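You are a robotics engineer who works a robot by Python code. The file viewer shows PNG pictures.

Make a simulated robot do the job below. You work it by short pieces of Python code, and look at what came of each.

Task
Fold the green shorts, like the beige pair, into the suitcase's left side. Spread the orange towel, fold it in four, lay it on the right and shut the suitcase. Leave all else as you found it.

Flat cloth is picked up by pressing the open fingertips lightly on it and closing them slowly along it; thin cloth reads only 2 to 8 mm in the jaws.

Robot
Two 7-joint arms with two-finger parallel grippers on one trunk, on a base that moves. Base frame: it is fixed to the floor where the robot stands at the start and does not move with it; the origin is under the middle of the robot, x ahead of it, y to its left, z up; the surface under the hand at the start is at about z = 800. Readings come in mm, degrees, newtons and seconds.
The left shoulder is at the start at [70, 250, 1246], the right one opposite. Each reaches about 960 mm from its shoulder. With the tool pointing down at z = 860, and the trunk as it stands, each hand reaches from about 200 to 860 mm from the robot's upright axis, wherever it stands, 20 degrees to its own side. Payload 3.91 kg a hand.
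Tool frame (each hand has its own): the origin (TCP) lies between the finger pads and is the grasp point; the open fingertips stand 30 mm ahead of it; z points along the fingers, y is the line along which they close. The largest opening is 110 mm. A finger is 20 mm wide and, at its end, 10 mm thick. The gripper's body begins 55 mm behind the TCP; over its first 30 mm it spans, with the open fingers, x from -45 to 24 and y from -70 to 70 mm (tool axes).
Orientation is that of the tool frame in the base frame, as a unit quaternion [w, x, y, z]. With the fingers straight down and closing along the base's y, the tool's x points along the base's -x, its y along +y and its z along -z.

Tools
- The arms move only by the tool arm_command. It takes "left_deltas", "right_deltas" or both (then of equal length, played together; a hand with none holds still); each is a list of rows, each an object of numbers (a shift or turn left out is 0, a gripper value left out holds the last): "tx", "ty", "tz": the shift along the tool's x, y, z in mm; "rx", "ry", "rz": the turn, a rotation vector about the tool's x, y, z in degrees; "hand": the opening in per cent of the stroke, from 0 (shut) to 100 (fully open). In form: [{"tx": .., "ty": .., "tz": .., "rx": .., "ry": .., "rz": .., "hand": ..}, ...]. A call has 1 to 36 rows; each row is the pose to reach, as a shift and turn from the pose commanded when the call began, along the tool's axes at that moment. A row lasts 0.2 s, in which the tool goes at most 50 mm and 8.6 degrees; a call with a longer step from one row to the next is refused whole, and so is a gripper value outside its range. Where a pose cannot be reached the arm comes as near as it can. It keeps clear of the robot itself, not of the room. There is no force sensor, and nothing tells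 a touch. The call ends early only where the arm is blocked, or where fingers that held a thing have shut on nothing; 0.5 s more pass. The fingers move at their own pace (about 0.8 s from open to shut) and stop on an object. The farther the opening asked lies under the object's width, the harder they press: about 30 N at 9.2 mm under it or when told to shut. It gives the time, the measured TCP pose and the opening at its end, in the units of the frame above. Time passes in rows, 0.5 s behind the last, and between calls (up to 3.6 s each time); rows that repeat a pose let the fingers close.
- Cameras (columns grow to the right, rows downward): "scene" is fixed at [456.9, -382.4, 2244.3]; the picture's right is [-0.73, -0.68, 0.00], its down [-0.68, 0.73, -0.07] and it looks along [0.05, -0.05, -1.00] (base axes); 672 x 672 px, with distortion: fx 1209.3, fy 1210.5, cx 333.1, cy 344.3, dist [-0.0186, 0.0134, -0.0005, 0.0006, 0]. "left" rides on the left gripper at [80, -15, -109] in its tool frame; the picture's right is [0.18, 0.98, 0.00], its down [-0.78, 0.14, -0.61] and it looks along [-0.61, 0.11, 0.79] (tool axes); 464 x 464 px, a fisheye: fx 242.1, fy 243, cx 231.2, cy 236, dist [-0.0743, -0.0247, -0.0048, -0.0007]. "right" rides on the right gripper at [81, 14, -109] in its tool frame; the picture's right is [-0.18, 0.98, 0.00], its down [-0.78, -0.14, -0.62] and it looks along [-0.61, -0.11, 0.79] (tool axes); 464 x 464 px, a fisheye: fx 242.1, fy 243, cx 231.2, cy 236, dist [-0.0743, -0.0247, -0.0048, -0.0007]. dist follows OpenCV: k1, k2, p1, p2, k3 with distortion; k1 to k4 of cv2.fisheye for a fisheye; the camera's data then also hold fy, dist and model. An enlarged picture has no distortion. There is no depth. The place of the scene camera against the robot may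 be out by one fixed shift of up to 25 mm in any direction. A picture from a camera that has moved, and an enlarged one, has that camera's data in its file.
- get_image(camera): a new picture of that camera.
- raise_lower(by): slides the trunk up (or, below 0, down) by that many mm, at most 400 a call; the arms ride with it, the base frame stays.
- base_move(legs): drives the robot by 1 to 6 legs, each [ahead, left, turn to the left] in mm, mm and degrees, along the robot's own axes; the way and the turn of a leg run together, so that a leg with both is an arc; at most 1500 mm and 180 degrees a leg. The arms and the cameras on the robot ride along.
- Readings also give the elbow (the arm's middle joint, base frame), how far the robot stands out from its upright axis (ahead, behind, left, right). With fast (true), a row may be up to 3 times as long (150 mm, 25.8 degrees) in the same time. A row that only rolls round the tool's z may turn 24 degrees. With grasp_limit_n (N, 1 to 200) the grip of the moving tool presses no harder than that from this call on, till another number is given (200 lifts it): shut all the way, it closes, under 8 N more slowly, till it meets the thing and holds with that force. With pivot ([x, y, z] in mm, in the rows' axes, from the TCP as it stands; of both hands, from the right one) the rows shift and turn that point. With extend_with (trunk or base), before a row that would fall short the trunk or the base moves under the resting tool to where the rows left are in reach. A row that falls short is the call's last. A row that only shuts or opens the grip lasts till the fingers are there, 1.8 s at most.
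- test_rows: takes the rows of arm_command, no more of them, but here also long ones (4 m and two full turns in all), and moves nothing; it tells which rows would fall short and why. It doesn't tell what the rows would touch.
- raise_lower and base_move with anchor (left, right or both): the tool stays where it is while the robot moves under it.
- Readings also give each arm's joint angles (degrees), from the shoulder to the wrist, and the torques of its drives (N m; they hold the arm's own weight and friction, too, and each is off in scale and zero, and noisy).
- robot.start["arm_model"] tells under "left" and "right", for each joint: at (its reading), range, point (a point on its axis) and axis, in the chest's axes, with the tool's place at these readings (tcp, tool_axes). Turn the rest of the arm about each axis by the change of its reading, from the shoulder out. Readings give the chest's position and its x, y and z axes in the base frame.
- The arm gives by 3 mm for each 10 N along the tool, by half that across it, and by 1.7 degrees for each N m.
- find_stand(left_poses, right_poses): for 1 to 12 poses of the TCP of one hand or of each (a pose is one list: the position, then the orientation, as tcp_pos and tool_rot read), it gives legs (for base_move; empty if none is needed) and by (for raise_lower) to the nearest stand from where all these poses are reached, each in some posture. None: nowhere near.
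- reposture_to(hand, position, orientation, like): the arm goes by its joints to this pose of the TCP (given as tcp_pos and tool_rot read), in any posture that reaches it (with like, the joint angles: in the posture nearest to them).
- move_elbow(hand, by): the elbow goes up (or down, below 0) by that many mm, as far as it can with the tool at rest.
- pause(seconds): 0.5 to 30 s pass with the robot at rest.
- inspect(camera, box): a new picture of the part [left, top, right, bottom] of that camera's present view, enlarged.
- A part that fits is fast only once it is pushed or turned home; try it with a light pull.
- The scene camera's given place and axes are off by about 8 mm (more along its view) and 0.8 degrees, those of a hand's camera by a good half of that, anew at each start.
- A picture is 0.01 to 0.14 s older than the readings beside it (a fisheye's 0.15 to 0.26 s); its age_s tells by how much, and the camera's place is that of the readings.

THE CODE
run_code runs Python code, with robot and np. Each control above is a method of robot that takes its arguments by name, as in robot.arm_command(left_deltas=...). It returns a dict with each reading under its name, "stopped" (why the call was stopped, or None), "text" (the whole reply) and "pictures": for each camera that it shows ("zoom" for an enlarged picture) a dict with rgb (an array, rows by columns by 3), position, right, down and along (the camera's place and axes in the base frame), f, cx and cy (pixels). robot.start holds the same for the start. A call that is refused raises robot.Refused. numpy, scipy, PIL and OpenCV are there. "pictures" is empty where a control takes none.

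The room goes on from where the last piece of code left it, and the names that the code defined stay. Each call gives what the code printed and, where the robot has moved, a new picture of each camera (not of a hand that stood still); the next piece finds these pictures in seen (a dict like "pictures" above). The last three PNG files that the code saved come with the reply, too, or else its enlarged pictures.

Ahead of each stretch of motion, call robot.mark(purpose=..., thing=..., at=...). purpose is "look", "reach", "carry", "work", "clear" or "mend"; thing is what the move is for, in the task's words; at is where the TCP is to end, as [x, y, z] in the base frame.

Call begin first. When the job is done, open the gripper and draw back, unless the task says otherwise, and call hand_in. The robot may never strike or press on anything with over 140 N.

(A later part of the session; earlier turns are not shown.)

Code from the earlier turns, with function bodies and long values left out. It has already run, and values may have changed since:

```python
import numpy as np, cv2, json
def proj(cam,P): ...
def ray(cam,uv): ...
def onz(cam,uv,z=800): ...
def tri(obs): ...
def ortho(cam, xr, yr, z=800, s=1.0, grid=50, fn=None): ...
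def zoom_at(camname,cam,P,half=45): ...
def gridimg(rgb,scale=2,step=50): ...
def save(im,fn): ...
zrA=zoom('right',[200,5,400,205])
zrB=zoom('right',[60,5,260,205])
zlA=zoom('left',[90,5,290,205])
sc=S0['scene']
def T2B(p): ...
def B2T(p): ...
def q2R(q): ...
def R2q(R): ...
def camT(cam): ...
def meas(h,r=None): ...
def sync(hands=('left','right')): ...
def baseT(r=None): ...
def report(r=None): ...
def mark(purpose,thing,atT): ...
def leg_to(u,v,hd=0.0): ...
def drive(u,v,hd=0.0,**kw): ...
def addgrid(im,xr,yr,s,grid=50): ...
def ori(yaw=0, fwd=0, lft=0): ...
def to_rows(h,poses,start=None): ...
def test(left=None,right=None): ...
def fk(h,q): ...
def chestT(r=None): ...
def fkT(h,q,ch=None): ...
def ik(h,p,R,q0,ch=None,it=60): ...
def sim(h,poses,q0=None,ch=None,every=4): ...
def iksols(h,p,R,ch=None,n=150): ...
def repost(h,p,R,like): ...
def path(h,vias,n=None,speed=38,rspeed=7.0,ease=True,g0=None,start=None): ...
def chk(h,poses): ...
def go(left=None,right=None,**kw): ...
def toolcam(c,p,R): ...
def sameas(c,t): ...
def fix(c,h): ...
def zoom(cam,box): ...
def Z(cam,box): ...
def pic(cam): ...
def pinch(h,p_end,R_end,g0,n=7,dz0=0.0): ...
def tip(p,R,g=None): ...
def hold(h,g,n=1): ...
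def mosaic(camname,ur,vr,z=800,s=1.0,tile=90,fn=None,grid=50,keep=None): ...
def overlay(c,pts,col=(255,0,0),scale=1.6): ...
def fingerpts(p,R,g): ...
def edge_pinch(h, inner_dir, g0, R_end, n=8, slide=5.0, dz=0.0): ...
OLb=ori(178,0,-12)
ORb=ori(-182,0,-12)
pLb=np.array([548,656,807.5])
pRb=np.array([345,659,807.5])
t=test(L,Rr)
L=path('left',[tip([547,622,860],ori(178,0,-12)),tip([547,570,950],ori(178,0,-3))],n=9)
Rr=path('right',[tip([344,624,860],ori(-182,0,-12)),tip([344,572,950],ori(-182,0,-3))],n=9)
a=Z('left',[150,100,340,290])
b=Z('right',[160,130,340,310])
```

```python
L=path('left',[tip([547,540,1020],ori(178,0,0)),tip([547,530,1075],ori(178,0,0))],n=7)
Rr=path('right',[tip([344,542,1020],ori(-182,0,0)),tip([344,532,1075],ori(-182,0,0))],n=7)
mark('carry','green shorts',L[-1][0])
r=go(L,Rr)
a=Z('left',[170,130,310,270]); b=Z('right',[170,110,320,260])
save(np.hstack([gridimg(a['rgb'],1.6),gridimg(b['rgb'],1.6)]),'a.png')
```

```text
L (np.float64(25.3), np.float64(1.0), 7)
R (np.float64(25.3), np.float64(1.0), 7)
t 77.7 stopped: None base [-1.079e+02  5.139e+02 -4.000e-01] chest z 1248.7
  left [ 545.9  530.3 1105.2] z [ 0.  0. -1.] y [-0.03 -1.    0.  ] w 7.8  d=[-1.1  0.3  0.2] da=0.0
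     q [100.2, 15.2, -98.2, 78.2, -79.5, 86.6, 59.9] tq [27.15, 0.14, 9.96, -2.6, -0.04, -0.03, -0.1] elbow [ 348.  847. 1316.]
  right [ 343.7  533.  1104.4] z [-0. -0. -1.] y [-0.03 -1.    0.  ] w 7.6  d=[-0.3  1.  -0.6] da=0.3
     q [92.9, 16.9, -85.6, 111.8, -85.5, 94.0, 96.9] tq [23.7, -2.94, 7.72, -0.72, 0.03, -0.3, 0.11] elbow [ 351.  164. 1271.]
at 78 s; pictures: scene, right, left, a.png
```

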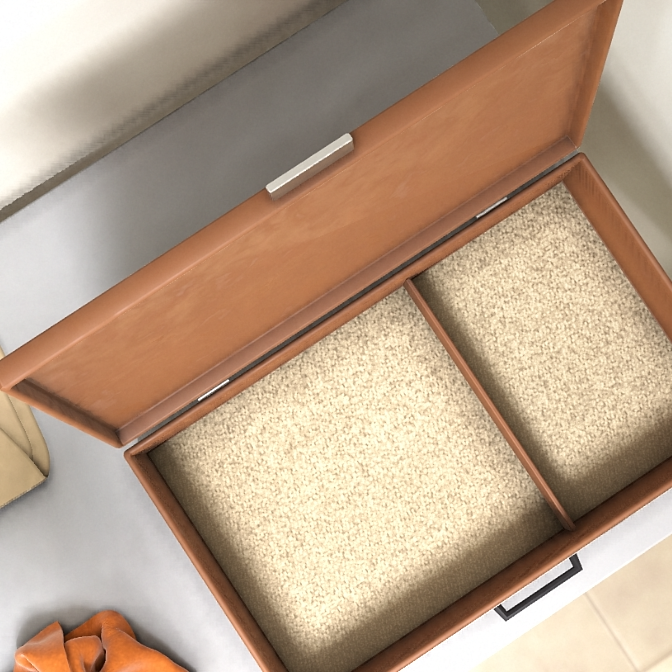

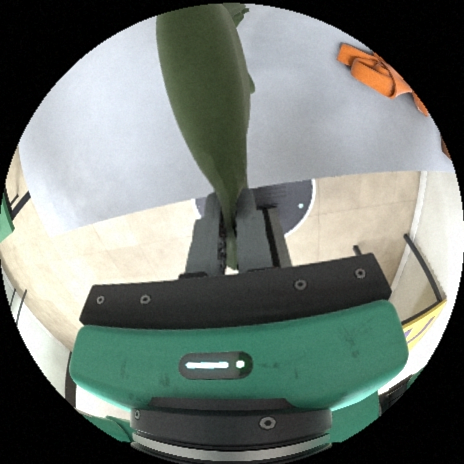

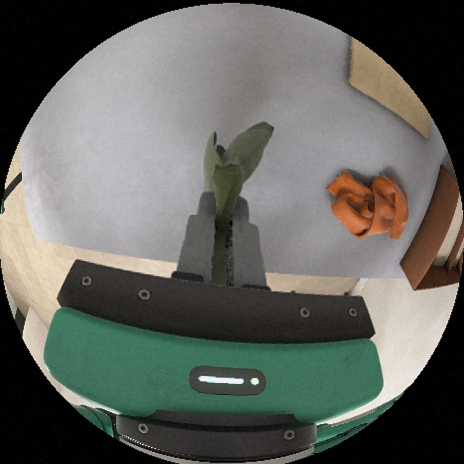

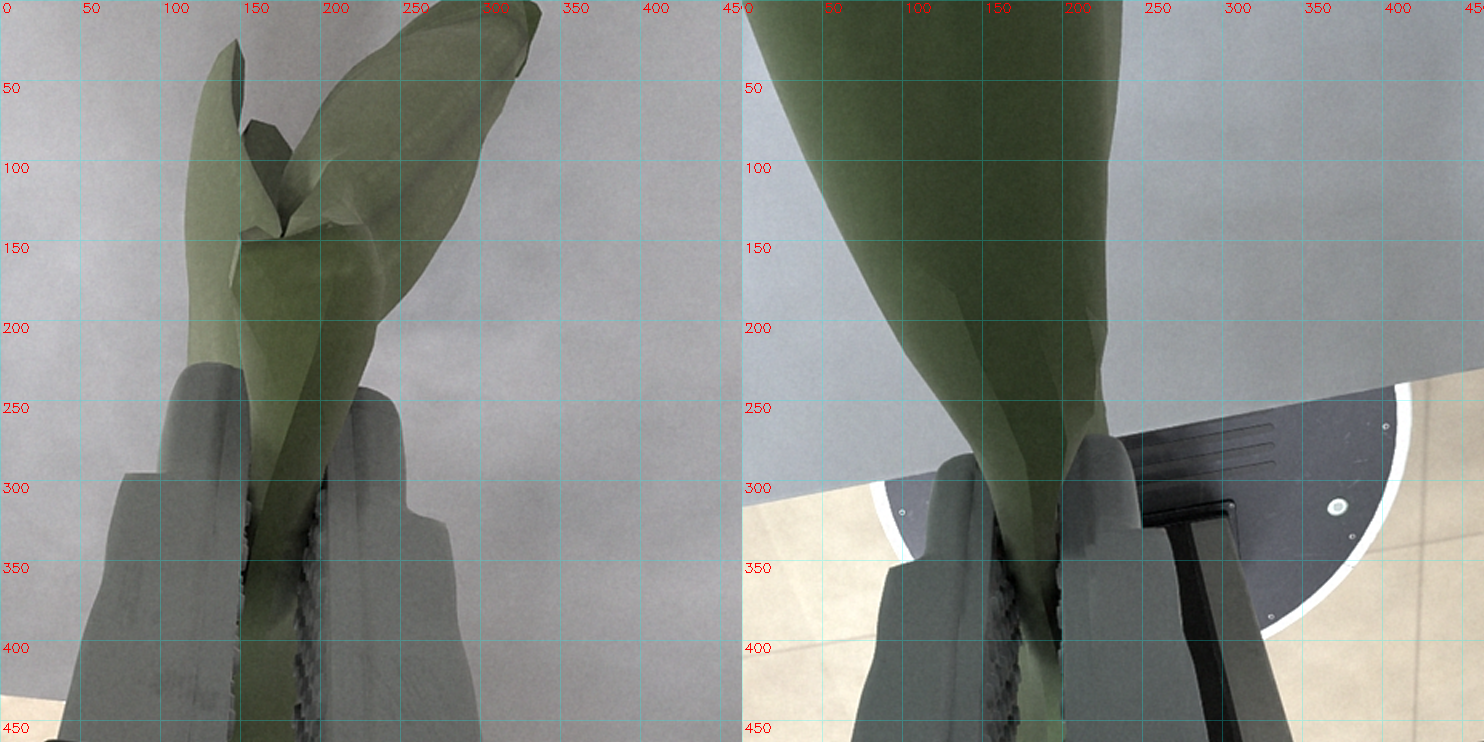

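```python
def ease(n):
    w=np.ones(n)
    if n>=5: w[0]=0.4;w[1]=0.8;w[-1]=0.35;w[-2]=0.7
    return np.cumsum(w)/w.sum()
c0=np.array([445.5,531,1075]); c1=np.array([520,421,1185]); L=[];Rr=[]
for s in ease(16):
    a=np.radians(91*s); d=np.array([np.cos(a-0.01),np.sin(a-0.01),0])*101.5; c=c0+(c1-c0)*s
    L.append(tip(c+d,ori(178+92*s))); Rr.append(tip(c-d,ori(-182+92*s)))
print(chk('left',L),chk('right',Rr))
t=test(L,Rr); sim('left',L,every=16); sim('right',Rr,every=16)
# lay-down preview from this stand (same place relative to the base)
Lf=[tip([575,522,1040],ori(270,10)),tip([480,522,920],ori(270,18)),tip([400,522,845],ori(270,22)),tip([360,522,845],ori(270,0))]
Rf=[tip([575,319,1040],ori(-90,10)),tip([480,319,920],ori(-90,18)),tip([400,319,845],ori(-90,22)),tip([360,319,845],ori(-90,0))]
t2=test(L+Lf,Rr+Rf)
sim('left',L+Lf,every=19);sim('right',Rr+Rf,every=19)
```

```text
(np.float64(11.4), np.float64(6.5), 16) (np.float64(22.0), np.float64(6.5), 16)
every row is in reach
left 15 [ 519.  522. 1215.] [ 115.   13. -103.   78.  -65.   88.  151.] err 0.0 0.0 elbow [ 325.  838. 1407.]
right 15 [ 521.  320. 1215.] [101.  37. -83.  89. -81. 103. -36.] err 0.1 0.0 elbow [ 292.   42. 1317.]
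every row is in reach
left 18 [389. 522. 873.] [  52.   21.  -80.  111. -147.   95.  172.] err 0.0 0.0 elbow [ 265.  887. 1014.]
left 19 [360. 522. 875.] [  50.   19.  -73.  106. -126.  101.  167.] err 0.1 0.0 elbow [ 264.  875. 1007.]
right 18 [389. 319. 873.] [  63.   49.  -93.  122. -140.   75.  -10.] err 0.0 0.0 elbow [ 209.  -27. 1123.]
right 19 [360. 319. 875.] [  64.   48.  -88.  117. -114.   82.  -20.] err 0.0 0.0 elbow [ 220.  -19. 1125.]
at 80 s; pictures: scene
```

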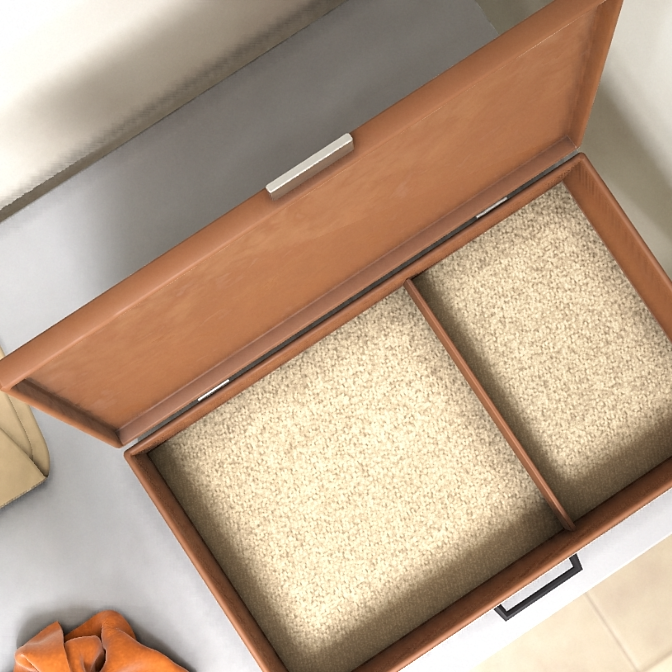

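```python
c0=np.array([445.5,531,1075]); c1=np.array([590,444,1185]); L=[];Rr=[]
for s in ease(16):
    a=np.radians(91*s); d=np.array([np.cos(a-0.01),np.sin(a-0.01),0])*101.5; c=c0+(c1-c0)*s
    L.append(tip(c+d,ori(178+92*s))); Rr.append(tip(c-d,ori(-182+92*s)))
du=92
Lf=[tip([575+du,545,1040],ori(270,10)),tip([480+du,545,920],ori(270,18)),tip([400+du,545,845],ori(270,22)),tip([360+du,545,845],ori(270,0))]
Rf=[tip([575+du,342,1040],ori(-90,10)),tip([480+du,342,920],ori(-90,18)),tip([400+du,342,845],ori(-90,22)),tip([360+du,342,845],ori(-90,0))]
t2=test(L+Lf,Rr+Rf)
sim('left',L+Lf,every=19);sim('right',Rr+Rf,every=19)
if 'every row' in t2['text']:
    mark('carry','green shorts',L[-1][0])
    r=go(L,Rr)
```

```text
every row is in reach
left 18 [481. 545. 873.] [  69.   23.  -94.   98. -133.   78.  172.] err 0.0 0.1 elbow [ 316.  898. 1110.]
left 19 [452. 545. 875.] [  73.   21.  -95.   92. -107.   80.  163.] err 0.0 0.0 elbow [ 328.  887. 1135.]
right 18 [481. 342. 873.] [  67.   41.  -92.  106. -133.   71.  -17.] err 0.0 0.0 elbow [ 254.   15. 1128.]
right 19 [452. 342. 875.] [  68.   39.  -88.  100. -109.   81.  -28.] err 0.0 0.0 elbow [ 265.   28. 1128.]
L (np.float64(12.3), np.float64(6.5), 16)
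R (np.float64(24.4), np.float64(6.5), 16)
t 84.2 stopped: None base [-1.079e+02  5.139e+02 -4.000e-01] chest z 1248.8
  left [ 589.1  546.  1214.3] z [ 0.  0. -1.] y [1. 0. 0.] w 7.6  d=[-0.1  0.5 -0.7] da=0.0
     q [110.3, 11.6, -100.9, 64.1, -69.5, 92.6, 141.2] tq [27.22, 1.1, 8.43, -3.65, -0.03, -0.05, -0.03] elbow [ 336.  823. 1383.]
  right [ 590.5  343.5 1215.2] z [ 0.  0. -1.] y [ 1. -0.  0.] w 7.6  d=[-0.2  1.   0.2] da=0.3
     q [100.8, 27.1, -83.6, 72.5, -84.5, 103.3, -43.2] tq [29.1, -4.1, 7.85, -0.42, -0.05, -0.25, -0.01] elbow [ 321.   97. 1320.]
at 84 s; pictures: scene, right, left
```

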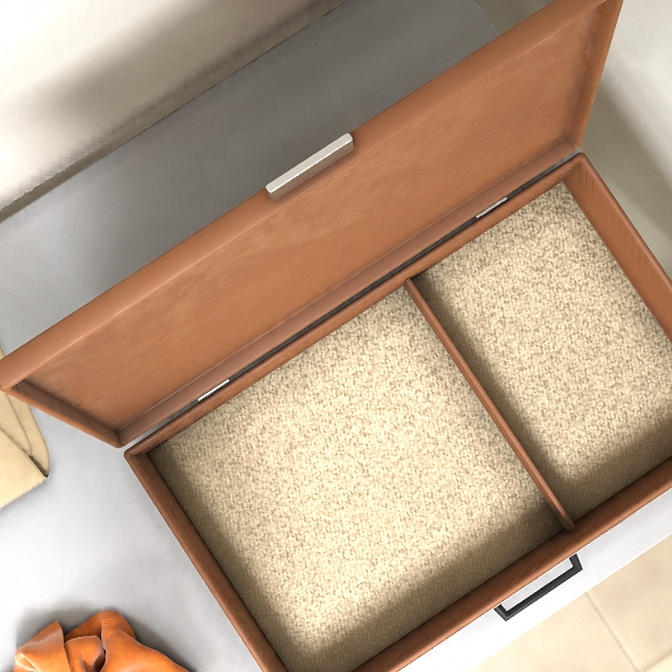

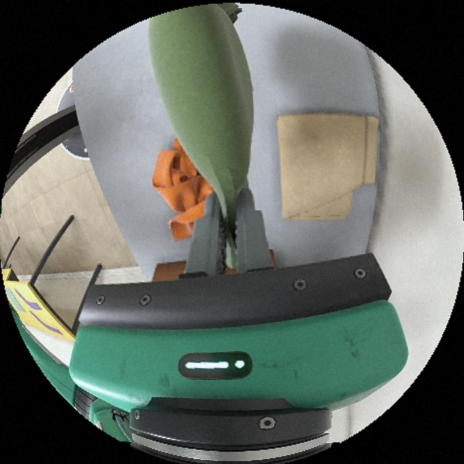

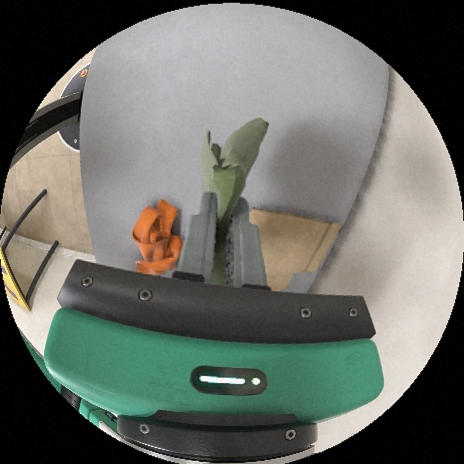

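```python
cl=pic('left');cr=pic('right')
print('yellow leg feet',onz(cr,(72,216),0).round(0),onz(cr,(100,264),0).round(0),onz(cl,(46,191),0).round(0),onz(cl,(57,242),0).round(0))
print('waist corner',tri([(cl,(266,122)),(cr,(241,8))]))
# suitcase in table axes from the start pictures
zr_=camT(fix(zrA,'right')); zrb_=camT(fix(zrB,'right')); zl_=camT(fix(zlA,'left')); scT=camT(sc)
for n,c,uv,z in [('floor BL',zr_,(151,340),810),('floor FL',zr_,(224,149),810),('floor BR',zrb_,(306,329),810),('floor FR',zrb_,(252,113),810),('div back foot',zr_,(28,333),810),('div front foot',zr_,(26,129),810),('rim FL',zr_,(289,102),920),('rim BL',zr_,(172,355),920),('rim FR',zrb_,(182,46),920),('rim BR',zrb_,(283,343),920)]:
    print(n,onz(c,uv,z).round(0))
print('FL floor',tri([(zr_,(224,149)),(zl_,(232,47))]), 'div foot back', tri([(zr_,(28,333)),(zl_,(105,131))]))
ortho(camT(seen['scene']),(230,780),(-720,0),z=810,s=1.4,fn='a.png')
ortho(camT(seen['scene']),(230,780),(-720,0),z=920,s=1.4,fn='b.png')
```

```text
yellow leg feet [-793. -163.    0.] [-785. -691.    0.] [-811. -201.    0.] [-827. -750.    0.]
waist corner (array([644.4, 573.8, 967.6]), array([4.5, 4.5]))
floor BL [642. -60. 810.]
floor FL [296. -59. 810.]
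floor BR [ 644. -654.  810.]
floor FR [ 297. -649.  810.]
div back foot [ 647. -421.  810.]
div front foot [ 299. -420.  810.]
rim FL [287. -53. 920.]
rim BL [642. -51. 920.]
rim FR [ 289. -657.  920.]
rim BR [ 647. -660.  920.]
FL floor (array([300.5, -69.2, 829.9]), array([1.8, 1.8])) div foot back (array([ 639.7, -418.9,  825.1]), array([2.8, 2.8]))
at 84 s; pictures: a.png, b.png
```

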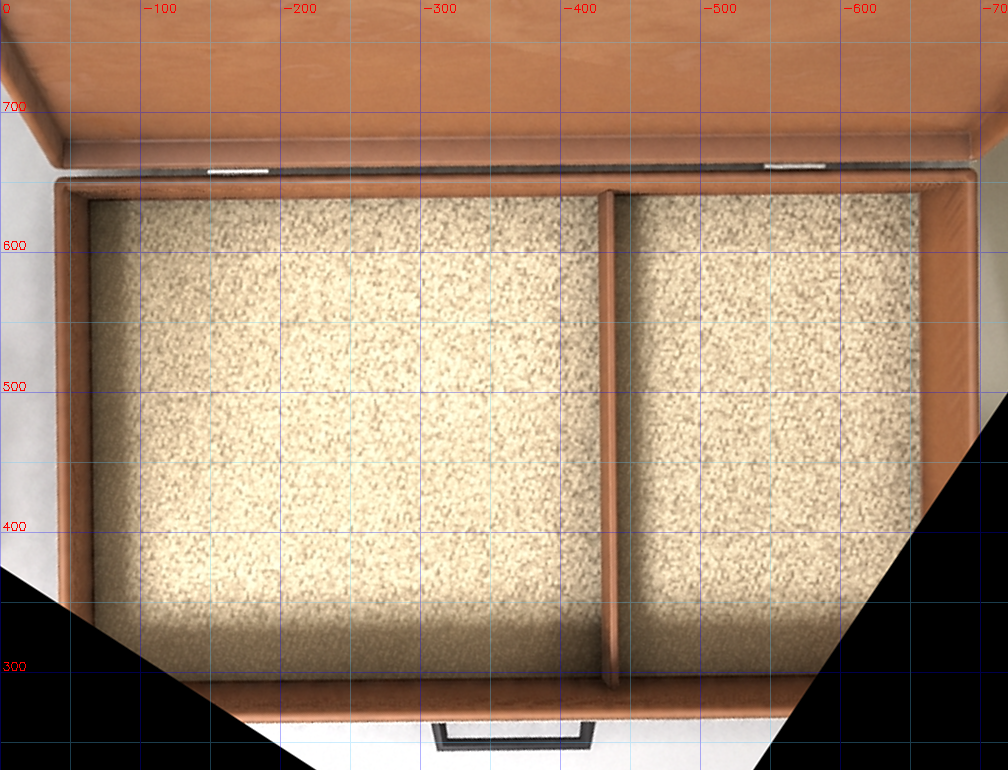

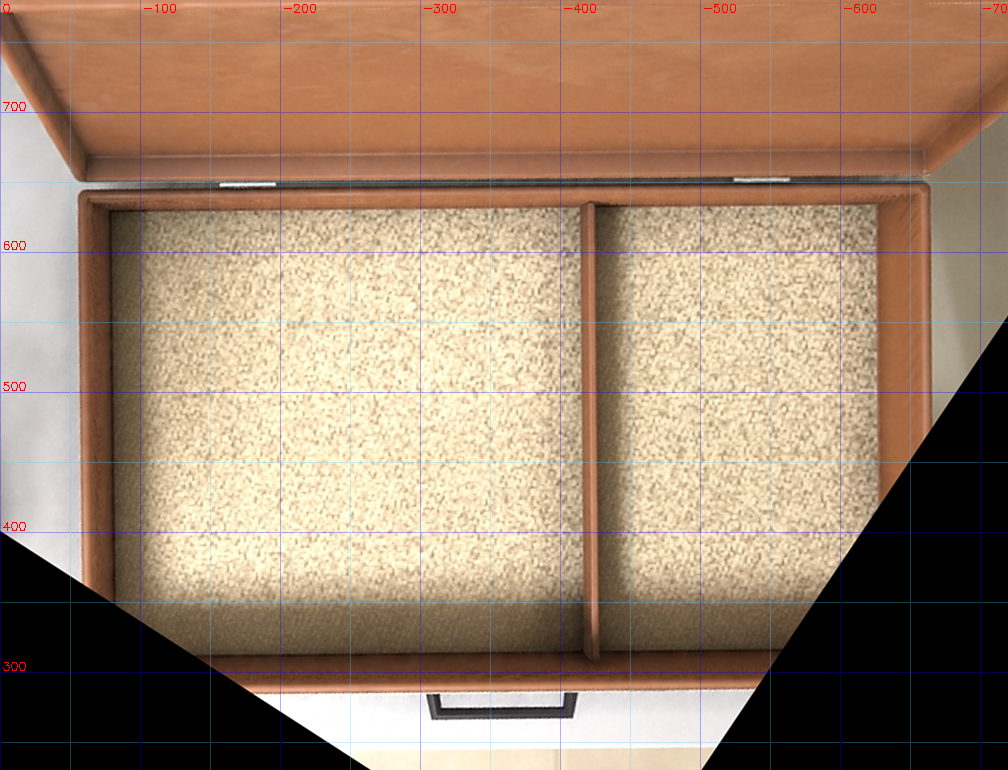

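```python
mark('carry','green shorts',[497,-122,1214])
r=drive(-200,-150,0)
```

```text
leg [-89.8, -664.2, 0.4]
t 88.5 stopped: None base [-195.8 -156.1    0.7] chest z 1248.9
  left [ 502.2 -115.4 1215. ] z [ 0.  0. -1.] y [1.   0.01 0.  ] w 7.6  d=[0. 0. 0.] da=0.0
     q [110.3, 11.6, -100.9, 64.2, -69.5, 92.7, 141.2] tq [27.58, 0.38, 8.14, -4.27, -0.08, 0.05, -0.06] elbow [ 246.  159. 1383.]
  right [ 505.8 -317.7 1214.8] z [ 0.  0. -1.] y [1.   0.01 0.  ] w 7.6  d=[0. 0. 0.] da=0.0
     q [100.8, 27.2, -83.6, 72.6, -84.5, 103.3, -43.2] tq [28.48, -3.73, 7.37, -0.82, -0.07, -0.26, -0.03] elbow [ 239. -567. 1320.]
at 89 s; pictures: scene, right, left
```

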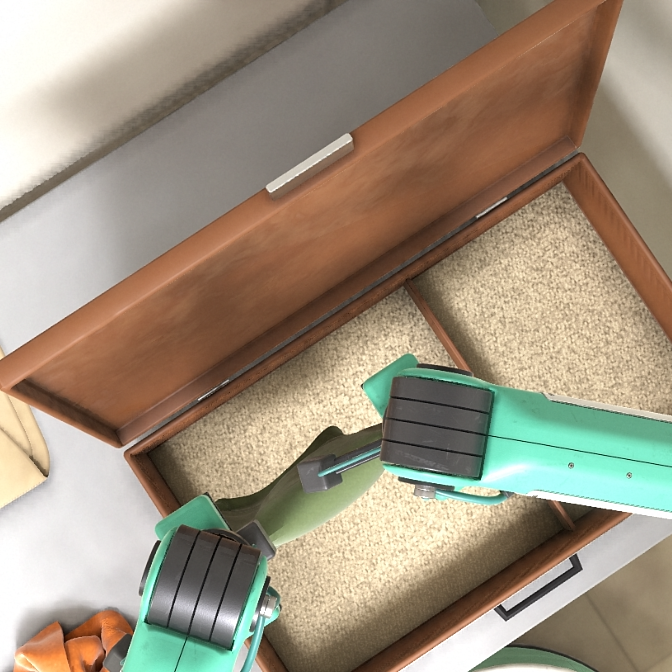

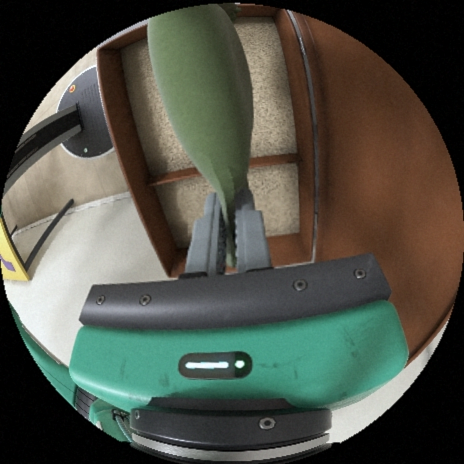

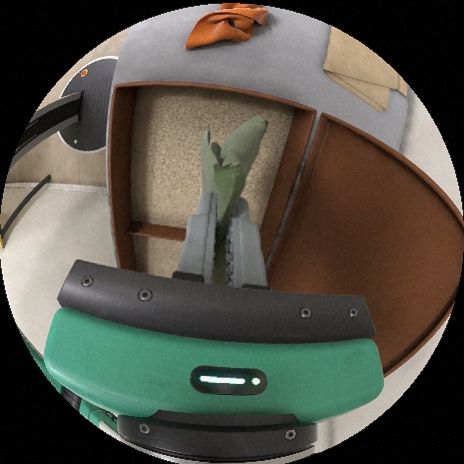

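```python
cl=pic('left');cr=pic('right'); scT=camT(seen['scene'])
a=ortho(cl,(250,700),(-460,0),z=920,s=1.6); b=ortho(cr,(250,700),(-700,-40),z=920,s=1.6)
save(np.hstack([a,b]),'a.png')
a=ortho(cl,(250,700),(-460,0),z=812,s=1.6); b=ortho(cr,(250,700),(-700,-40),z=812,s=1.6)
save(np.hstack([a,b]),'b.png')
zs=Z('scene',[200,400,400,600]); save(gridimg(zs['rgb'],1.4),'c.png')
print('waist corner',tri([(cl,(265,120)),(cr,(240,5))]))
```

```text
waist corner (array([554.4, -81.6, 981. ]), array([6.1, 6.1]))
at 90 s; pictures: a.png, b.png, c.png
```

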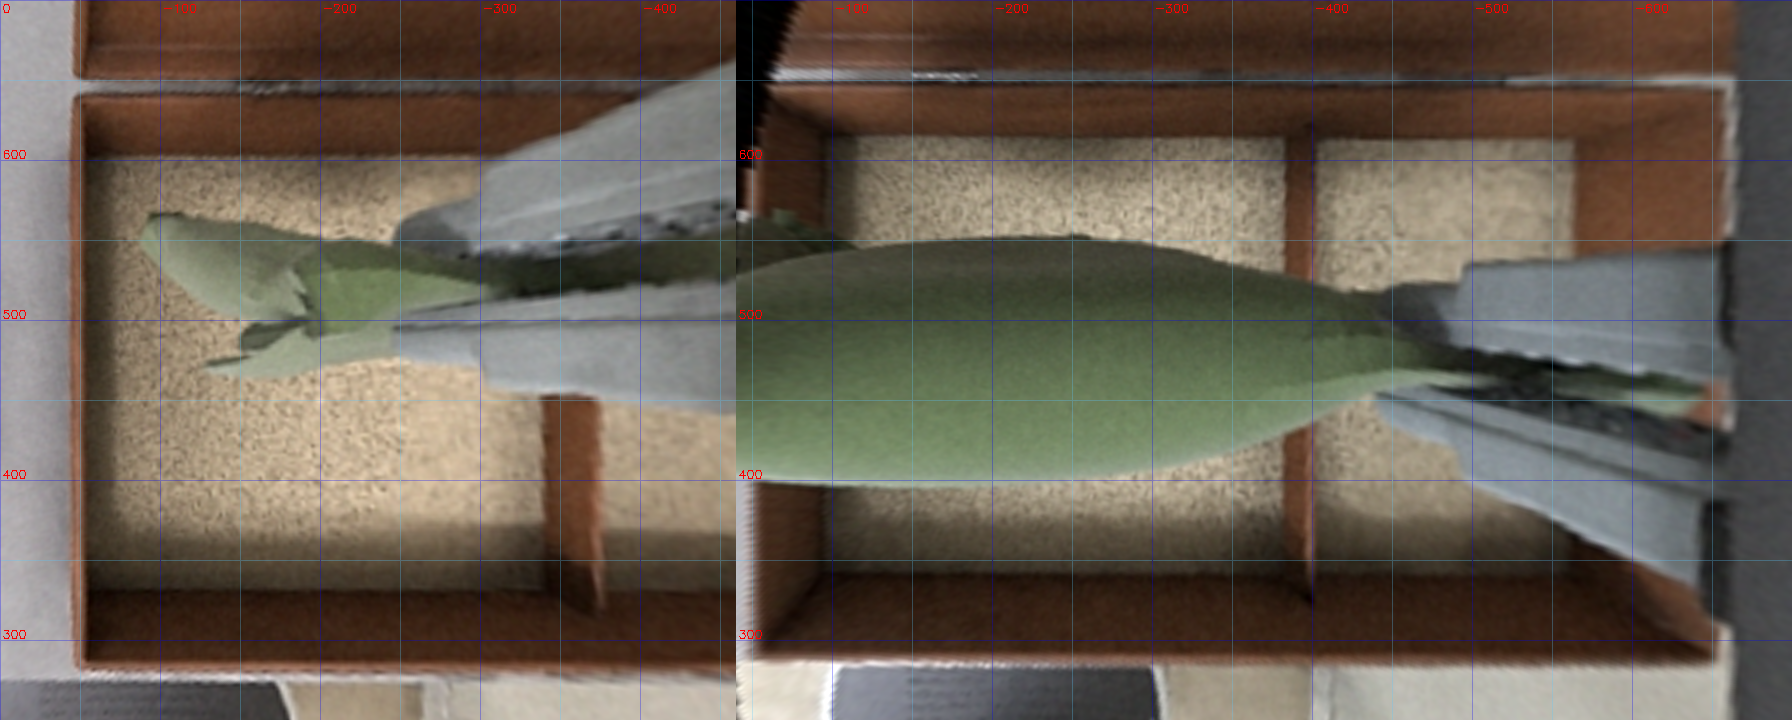

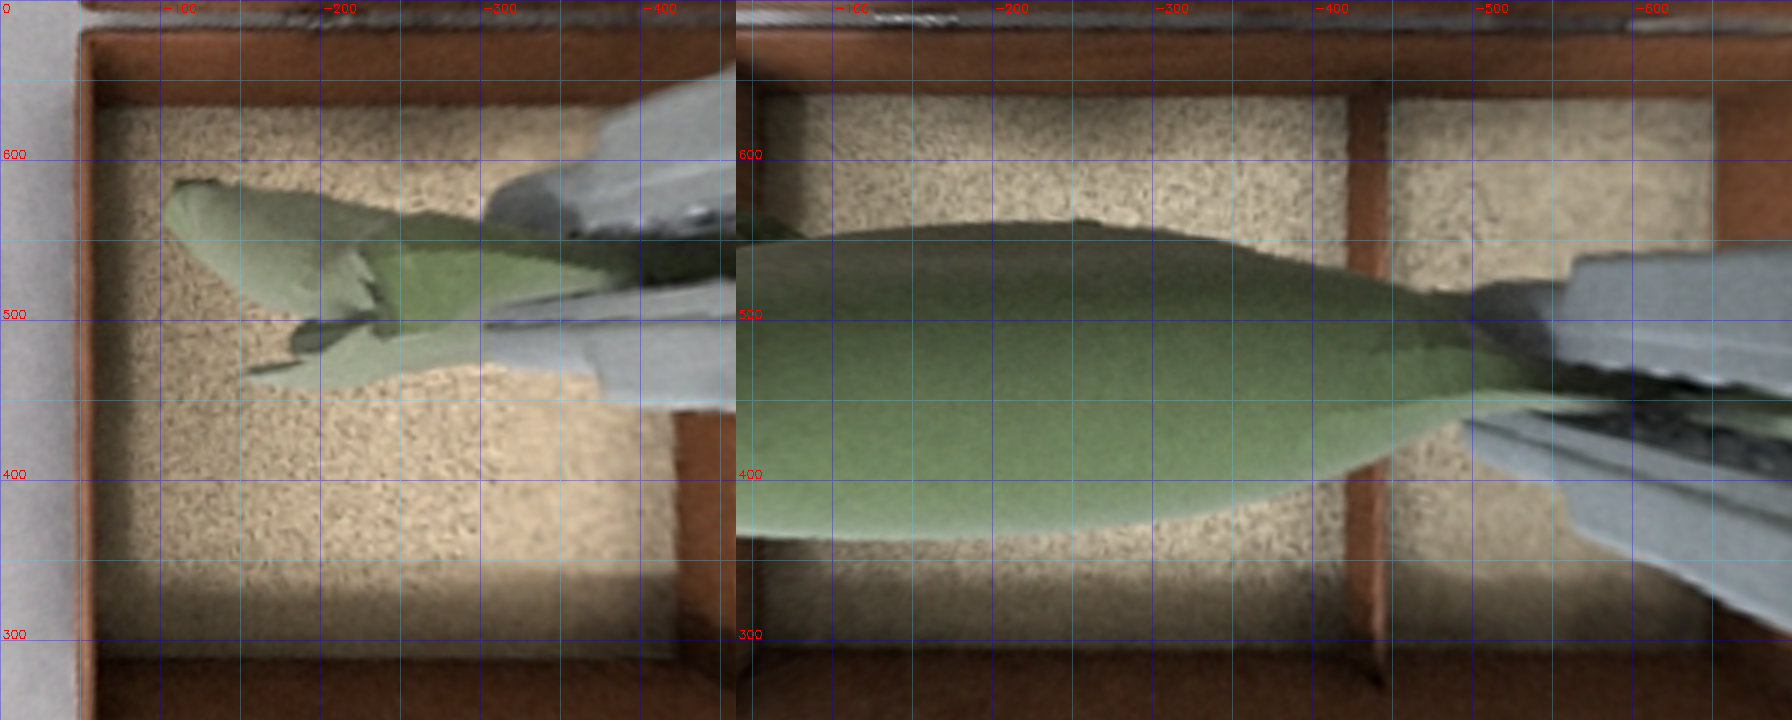

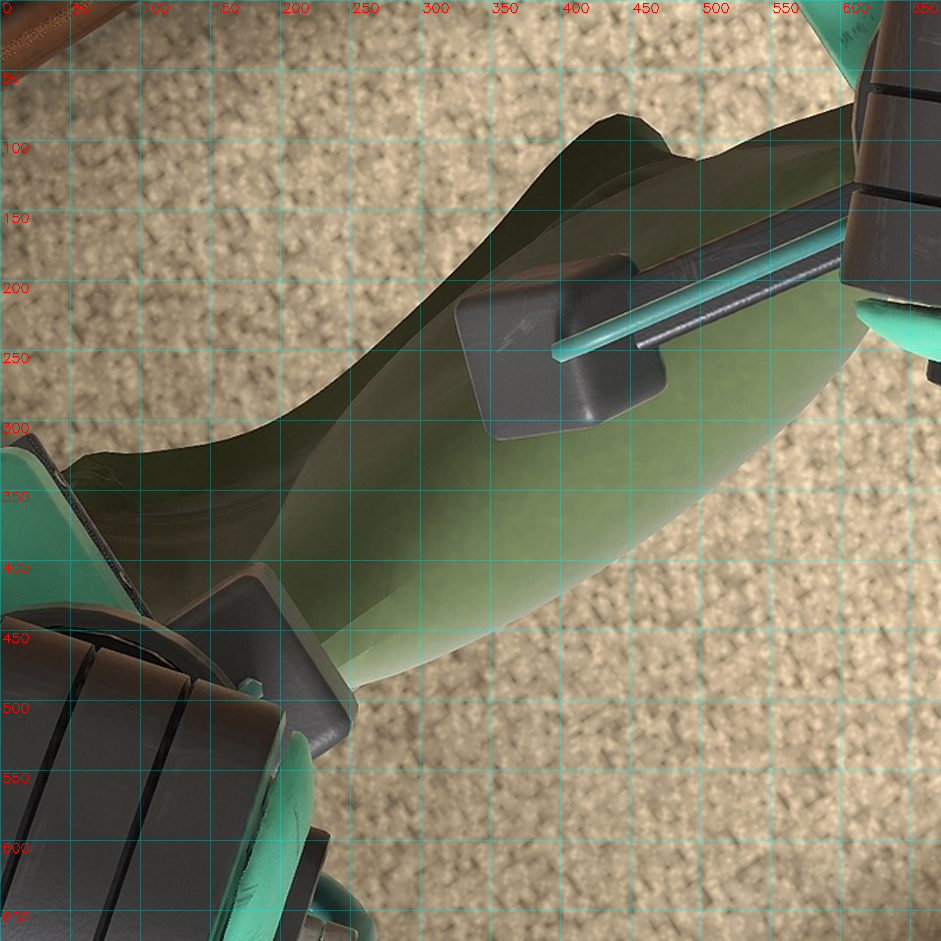

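```python
vL,vR=-119,-321.5
L=path('left',[tip([548,vL,1080],ori(270,7)),tip([556,vL,1025],ori(270,9)),tip([548,vL,972],ori(270,10))],n=12)
Rr=path('right',[tip([550,vR,1080],ori(-90,7)),tip([558,vR,1025],ori(-90,9)),tip([550,vR,972],ori(-90,10))],n=12)
Lf=[tip([490,vL,940],ori(270,12)),tip([440,vL,907],ori(270,14)),tip([388,vL,842],ori(270,14))]
Rf=[tip([490,vR,940],ori(-90,12)),tip([440,vR,907],ori(-90,14)),tip([388,vR,842],ori(-90,14))]
t=test(L+Lf,Rr+Rf); sim('right',Rr+Rf,every=15)
if 'every row' in t['text']:
    mark('carry','green shorts',L[-1][0])
    r=go(L,Rr)
```

```text
every row is in reach
right 14 [ 381. -322.  871.] [  67.   41.  -90.  105. -124.   75.  -20.] err 0.1 0.0 elbow [ 175. -648. 1126.]
L (np.float64(22.1), np.float64(1.3), 12)
R (np.float64(22.0), np.float64(1.3), 12)
t 93.3 stopped: None base [-195.8 -156.1    0.7] chest z 1248.9
  left [ 542.9 -120.1 1001.9] z [ 0.18  0.   -0.98] y [ 0.98 -0.    0.18] w 7.6  d=[ 0.1 -1.1  0.4] da=0.2
     q [95.5, 10.7, -109.2, 66.3, -86.3, 69.5, 145.1] tq [27.75, 0.72, 8.4, -2.3, -0.18, -0.29, -0.03] elbow [ 269.  154. 1280.]
  right [ 545.  -321.9 1001.7] z [ 0.17  0.   -0.98] y [0.98 0.   0.17] w 7.6  d=[ 0.2 -0.4  0.2] da=0.3
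     q [84.9, 29.0, -90.1, 75.4, -101.3, 79.4, -42.3] tq [28.42, -2.11, 8.05, 0.81, -0.35, -0.43, 0.03] elbow [ 240. -578. 1217.]
at 94 s; pictures: scene, right, left
```

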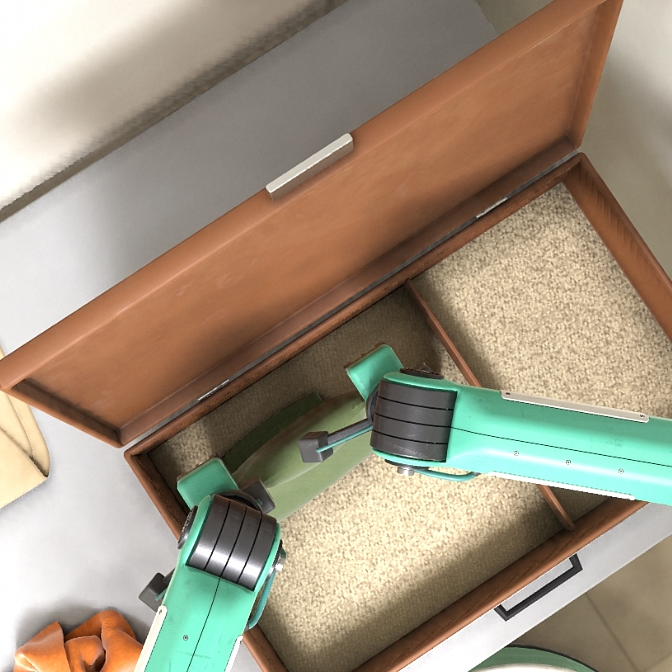

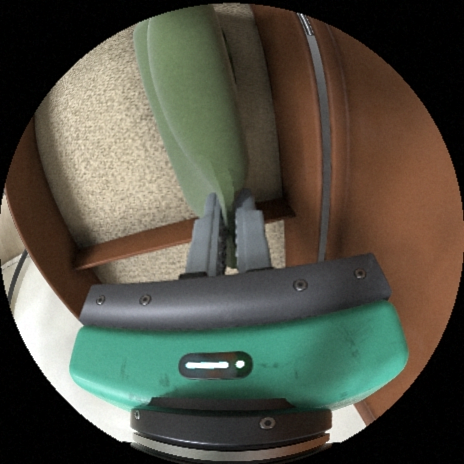

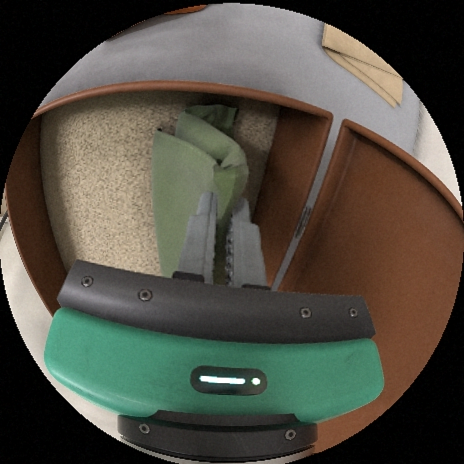

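```python
a=Z('left',[130,75,270,215]); save(gridimg((255*(a['rgb']/255)**0.7).astype(np.uint8),2),'a.png')
b=Z('scene',[200,340,420,560]); save(gridimg((255*(b['rgb']/255)**0.6).astype(np.uint8),1.4),'b.png')
cl=pic('left');cr=pic('right')
for z in (812,830,850): print(z,onz(cl,(156,129),z).round(0),onz(cl,(238,105),z).round(0),onz(cl,(185,108),z).round(0),onz(cr,(133,35),z).round(0))
a=ortho(cl,(290,660),(-440,-40),z=815,s=1.8); b=ortho(cr,(290,660),(-440,-40),z=815,s=1.8)
save(np.hstack([a,b]),'c.png')
```

```text
812 [ 485. -109.  812.] [580. -69. 812.] [517. -80. 812.] [ 485. -124.  812.]
830 [ 486. -105.  830.] [576. -67. 830.] [517. -78. 830.] [ 488. -131.  830.]
850 [ 488. -100.  850.] [571. -65. 850.] [517. -75. 850.] [ 492. -139.  850.]
at 94 s; pictures: a.png, b.png, c.png
```

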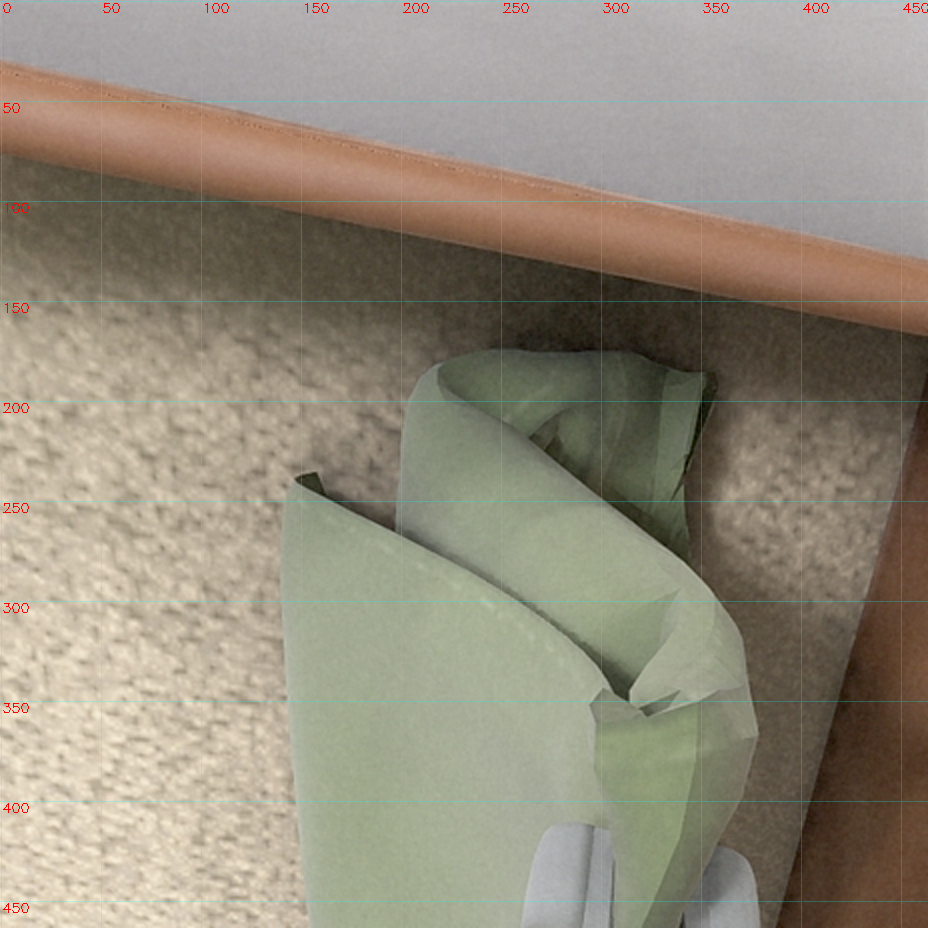

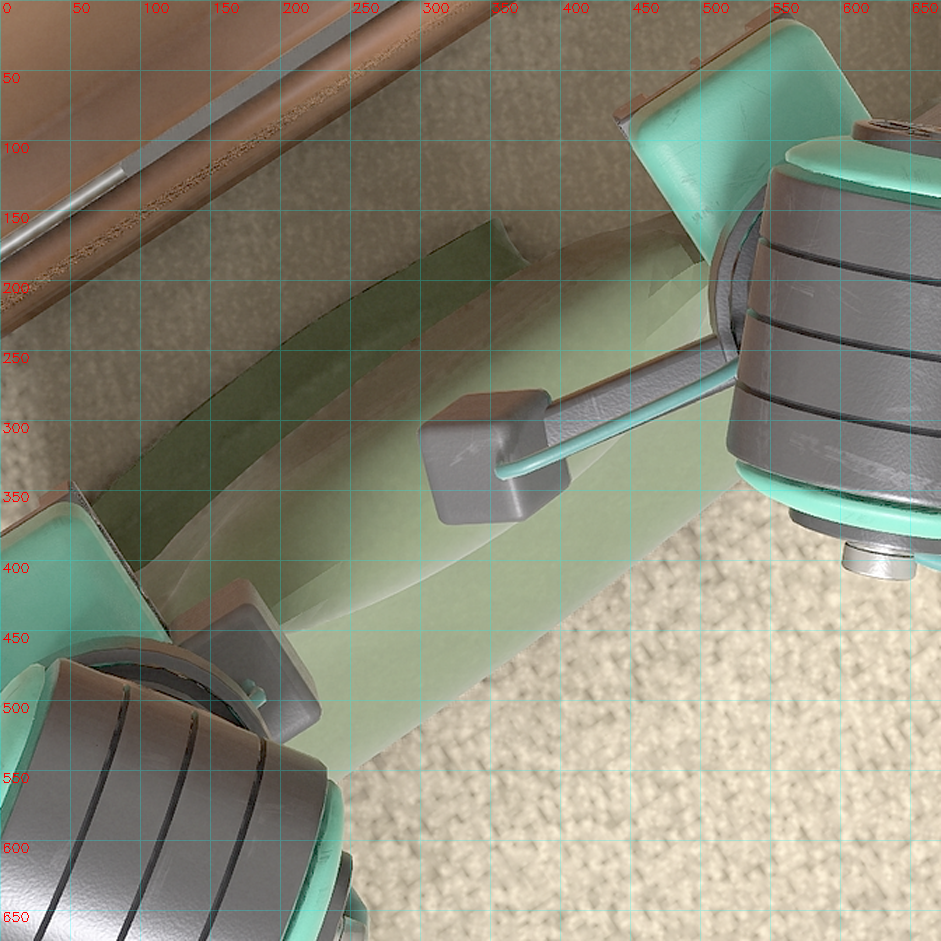

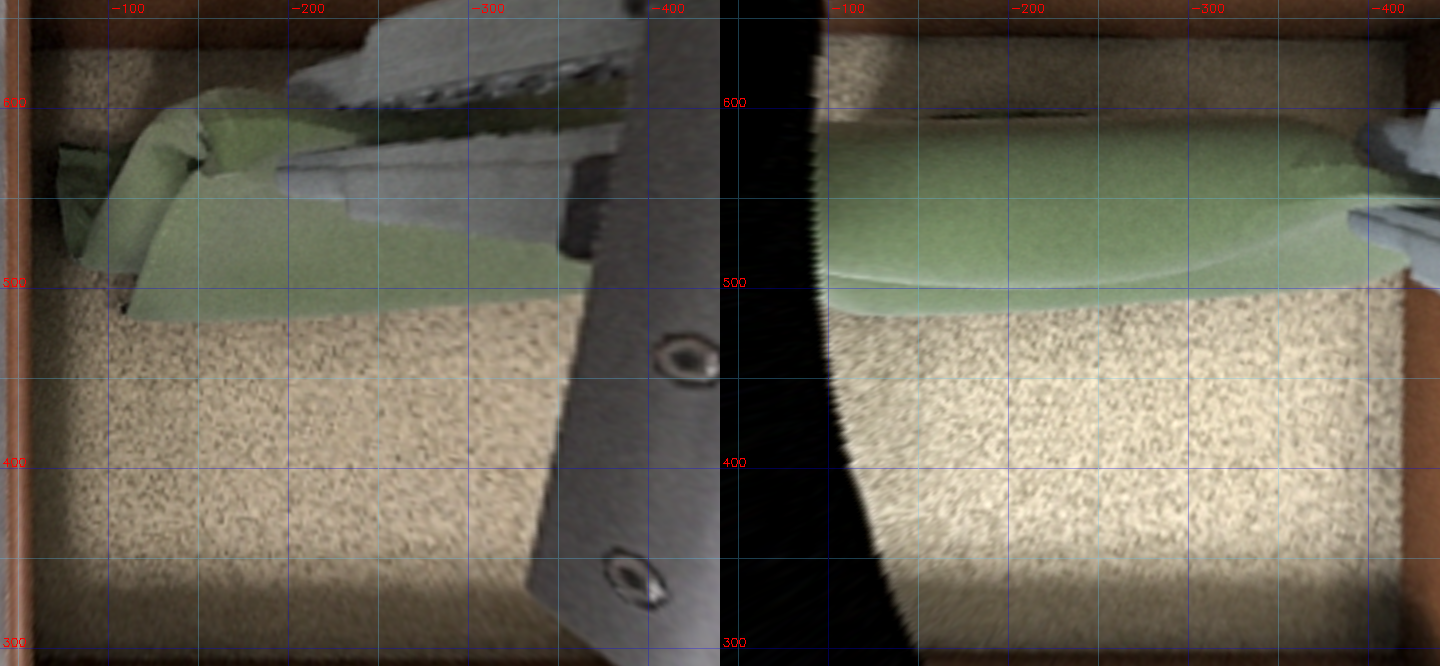

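```python
L=path('left',[tip([556,vL-2,1035],ori(270,9)),tip([580,vL-3,1066],ori(270,9)),tip([601,vL-3,1035],ori(270,9)),tip([592,vL-3,975],ori(270,10))],n=13)
Rr=path('right',[tip([558,vR-2,1035],ori(-90,9)),tip([582,vR-3,1066],ori(-90,9)),tip([603,vR-3,1035],ori(-90,9)),tip([594,vR-3,975],ori(-90,10))],n=13)
t=test(L,Rr)
if 'every row' in t['text']:
    mark('mend','green shorts',L[-1][0])
    r=go(L,Rr)
    cl=pic('left');cr=pic('right')
    a=ortho(cl,(290,660),(-440,-40),z=815,s=1.8); b=ortho(cr,(290,660),(-440,-40),z=815,s=1.8)
    save(np.hstack([a,b]),'c.png')
    a=Z('left',[130,75,270,215]); save(gridimg((255*(a['rgb']/255)**0.7).astype(np.uint8),2),'a.png')
```

```text
every row is in reach
L (np.float64(20.6), np.float64(0.3), 13)
R (np.float64(20.6), np.float64(0.3), 13)
t 96.6 stopped: None base [-195.8 -156.1    0.7] chest z 1248.9
  left [ 587.3 -122.5 1005. ] z [ 0.17 -0.   -0.98] y [ 0.98 -0.    0.17] w 7.6  d=[ 0.5 -0.5  0.5] da=0.1
     q [93.1, 5.6, -107.3, 52.3, -84.4, 71.3, 136.2] tq [29.51, -0.73, 7.81, -3.0, -0.07, -0.11, -0.11] elbow [ 273.  119. 1265.]
  right [ 589.1 -324.8 1004.5] z [ 0.17 -0.   -0.99] y [0.99 0.   0.17] w 7.6  d=[ 0.3 -0.3 -0. ] da=0.2
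     q [85.1, 23.9, -89.3, 63.1, -100.2, 79.2, -49.2] tq [30.98, -2.58, 6.85, 1.01, -0.2, -0.42, 0.08] elbow [ 253. -546. 1218.]
at 97 s; pictures: scene, right, left, c.png, a.png
```

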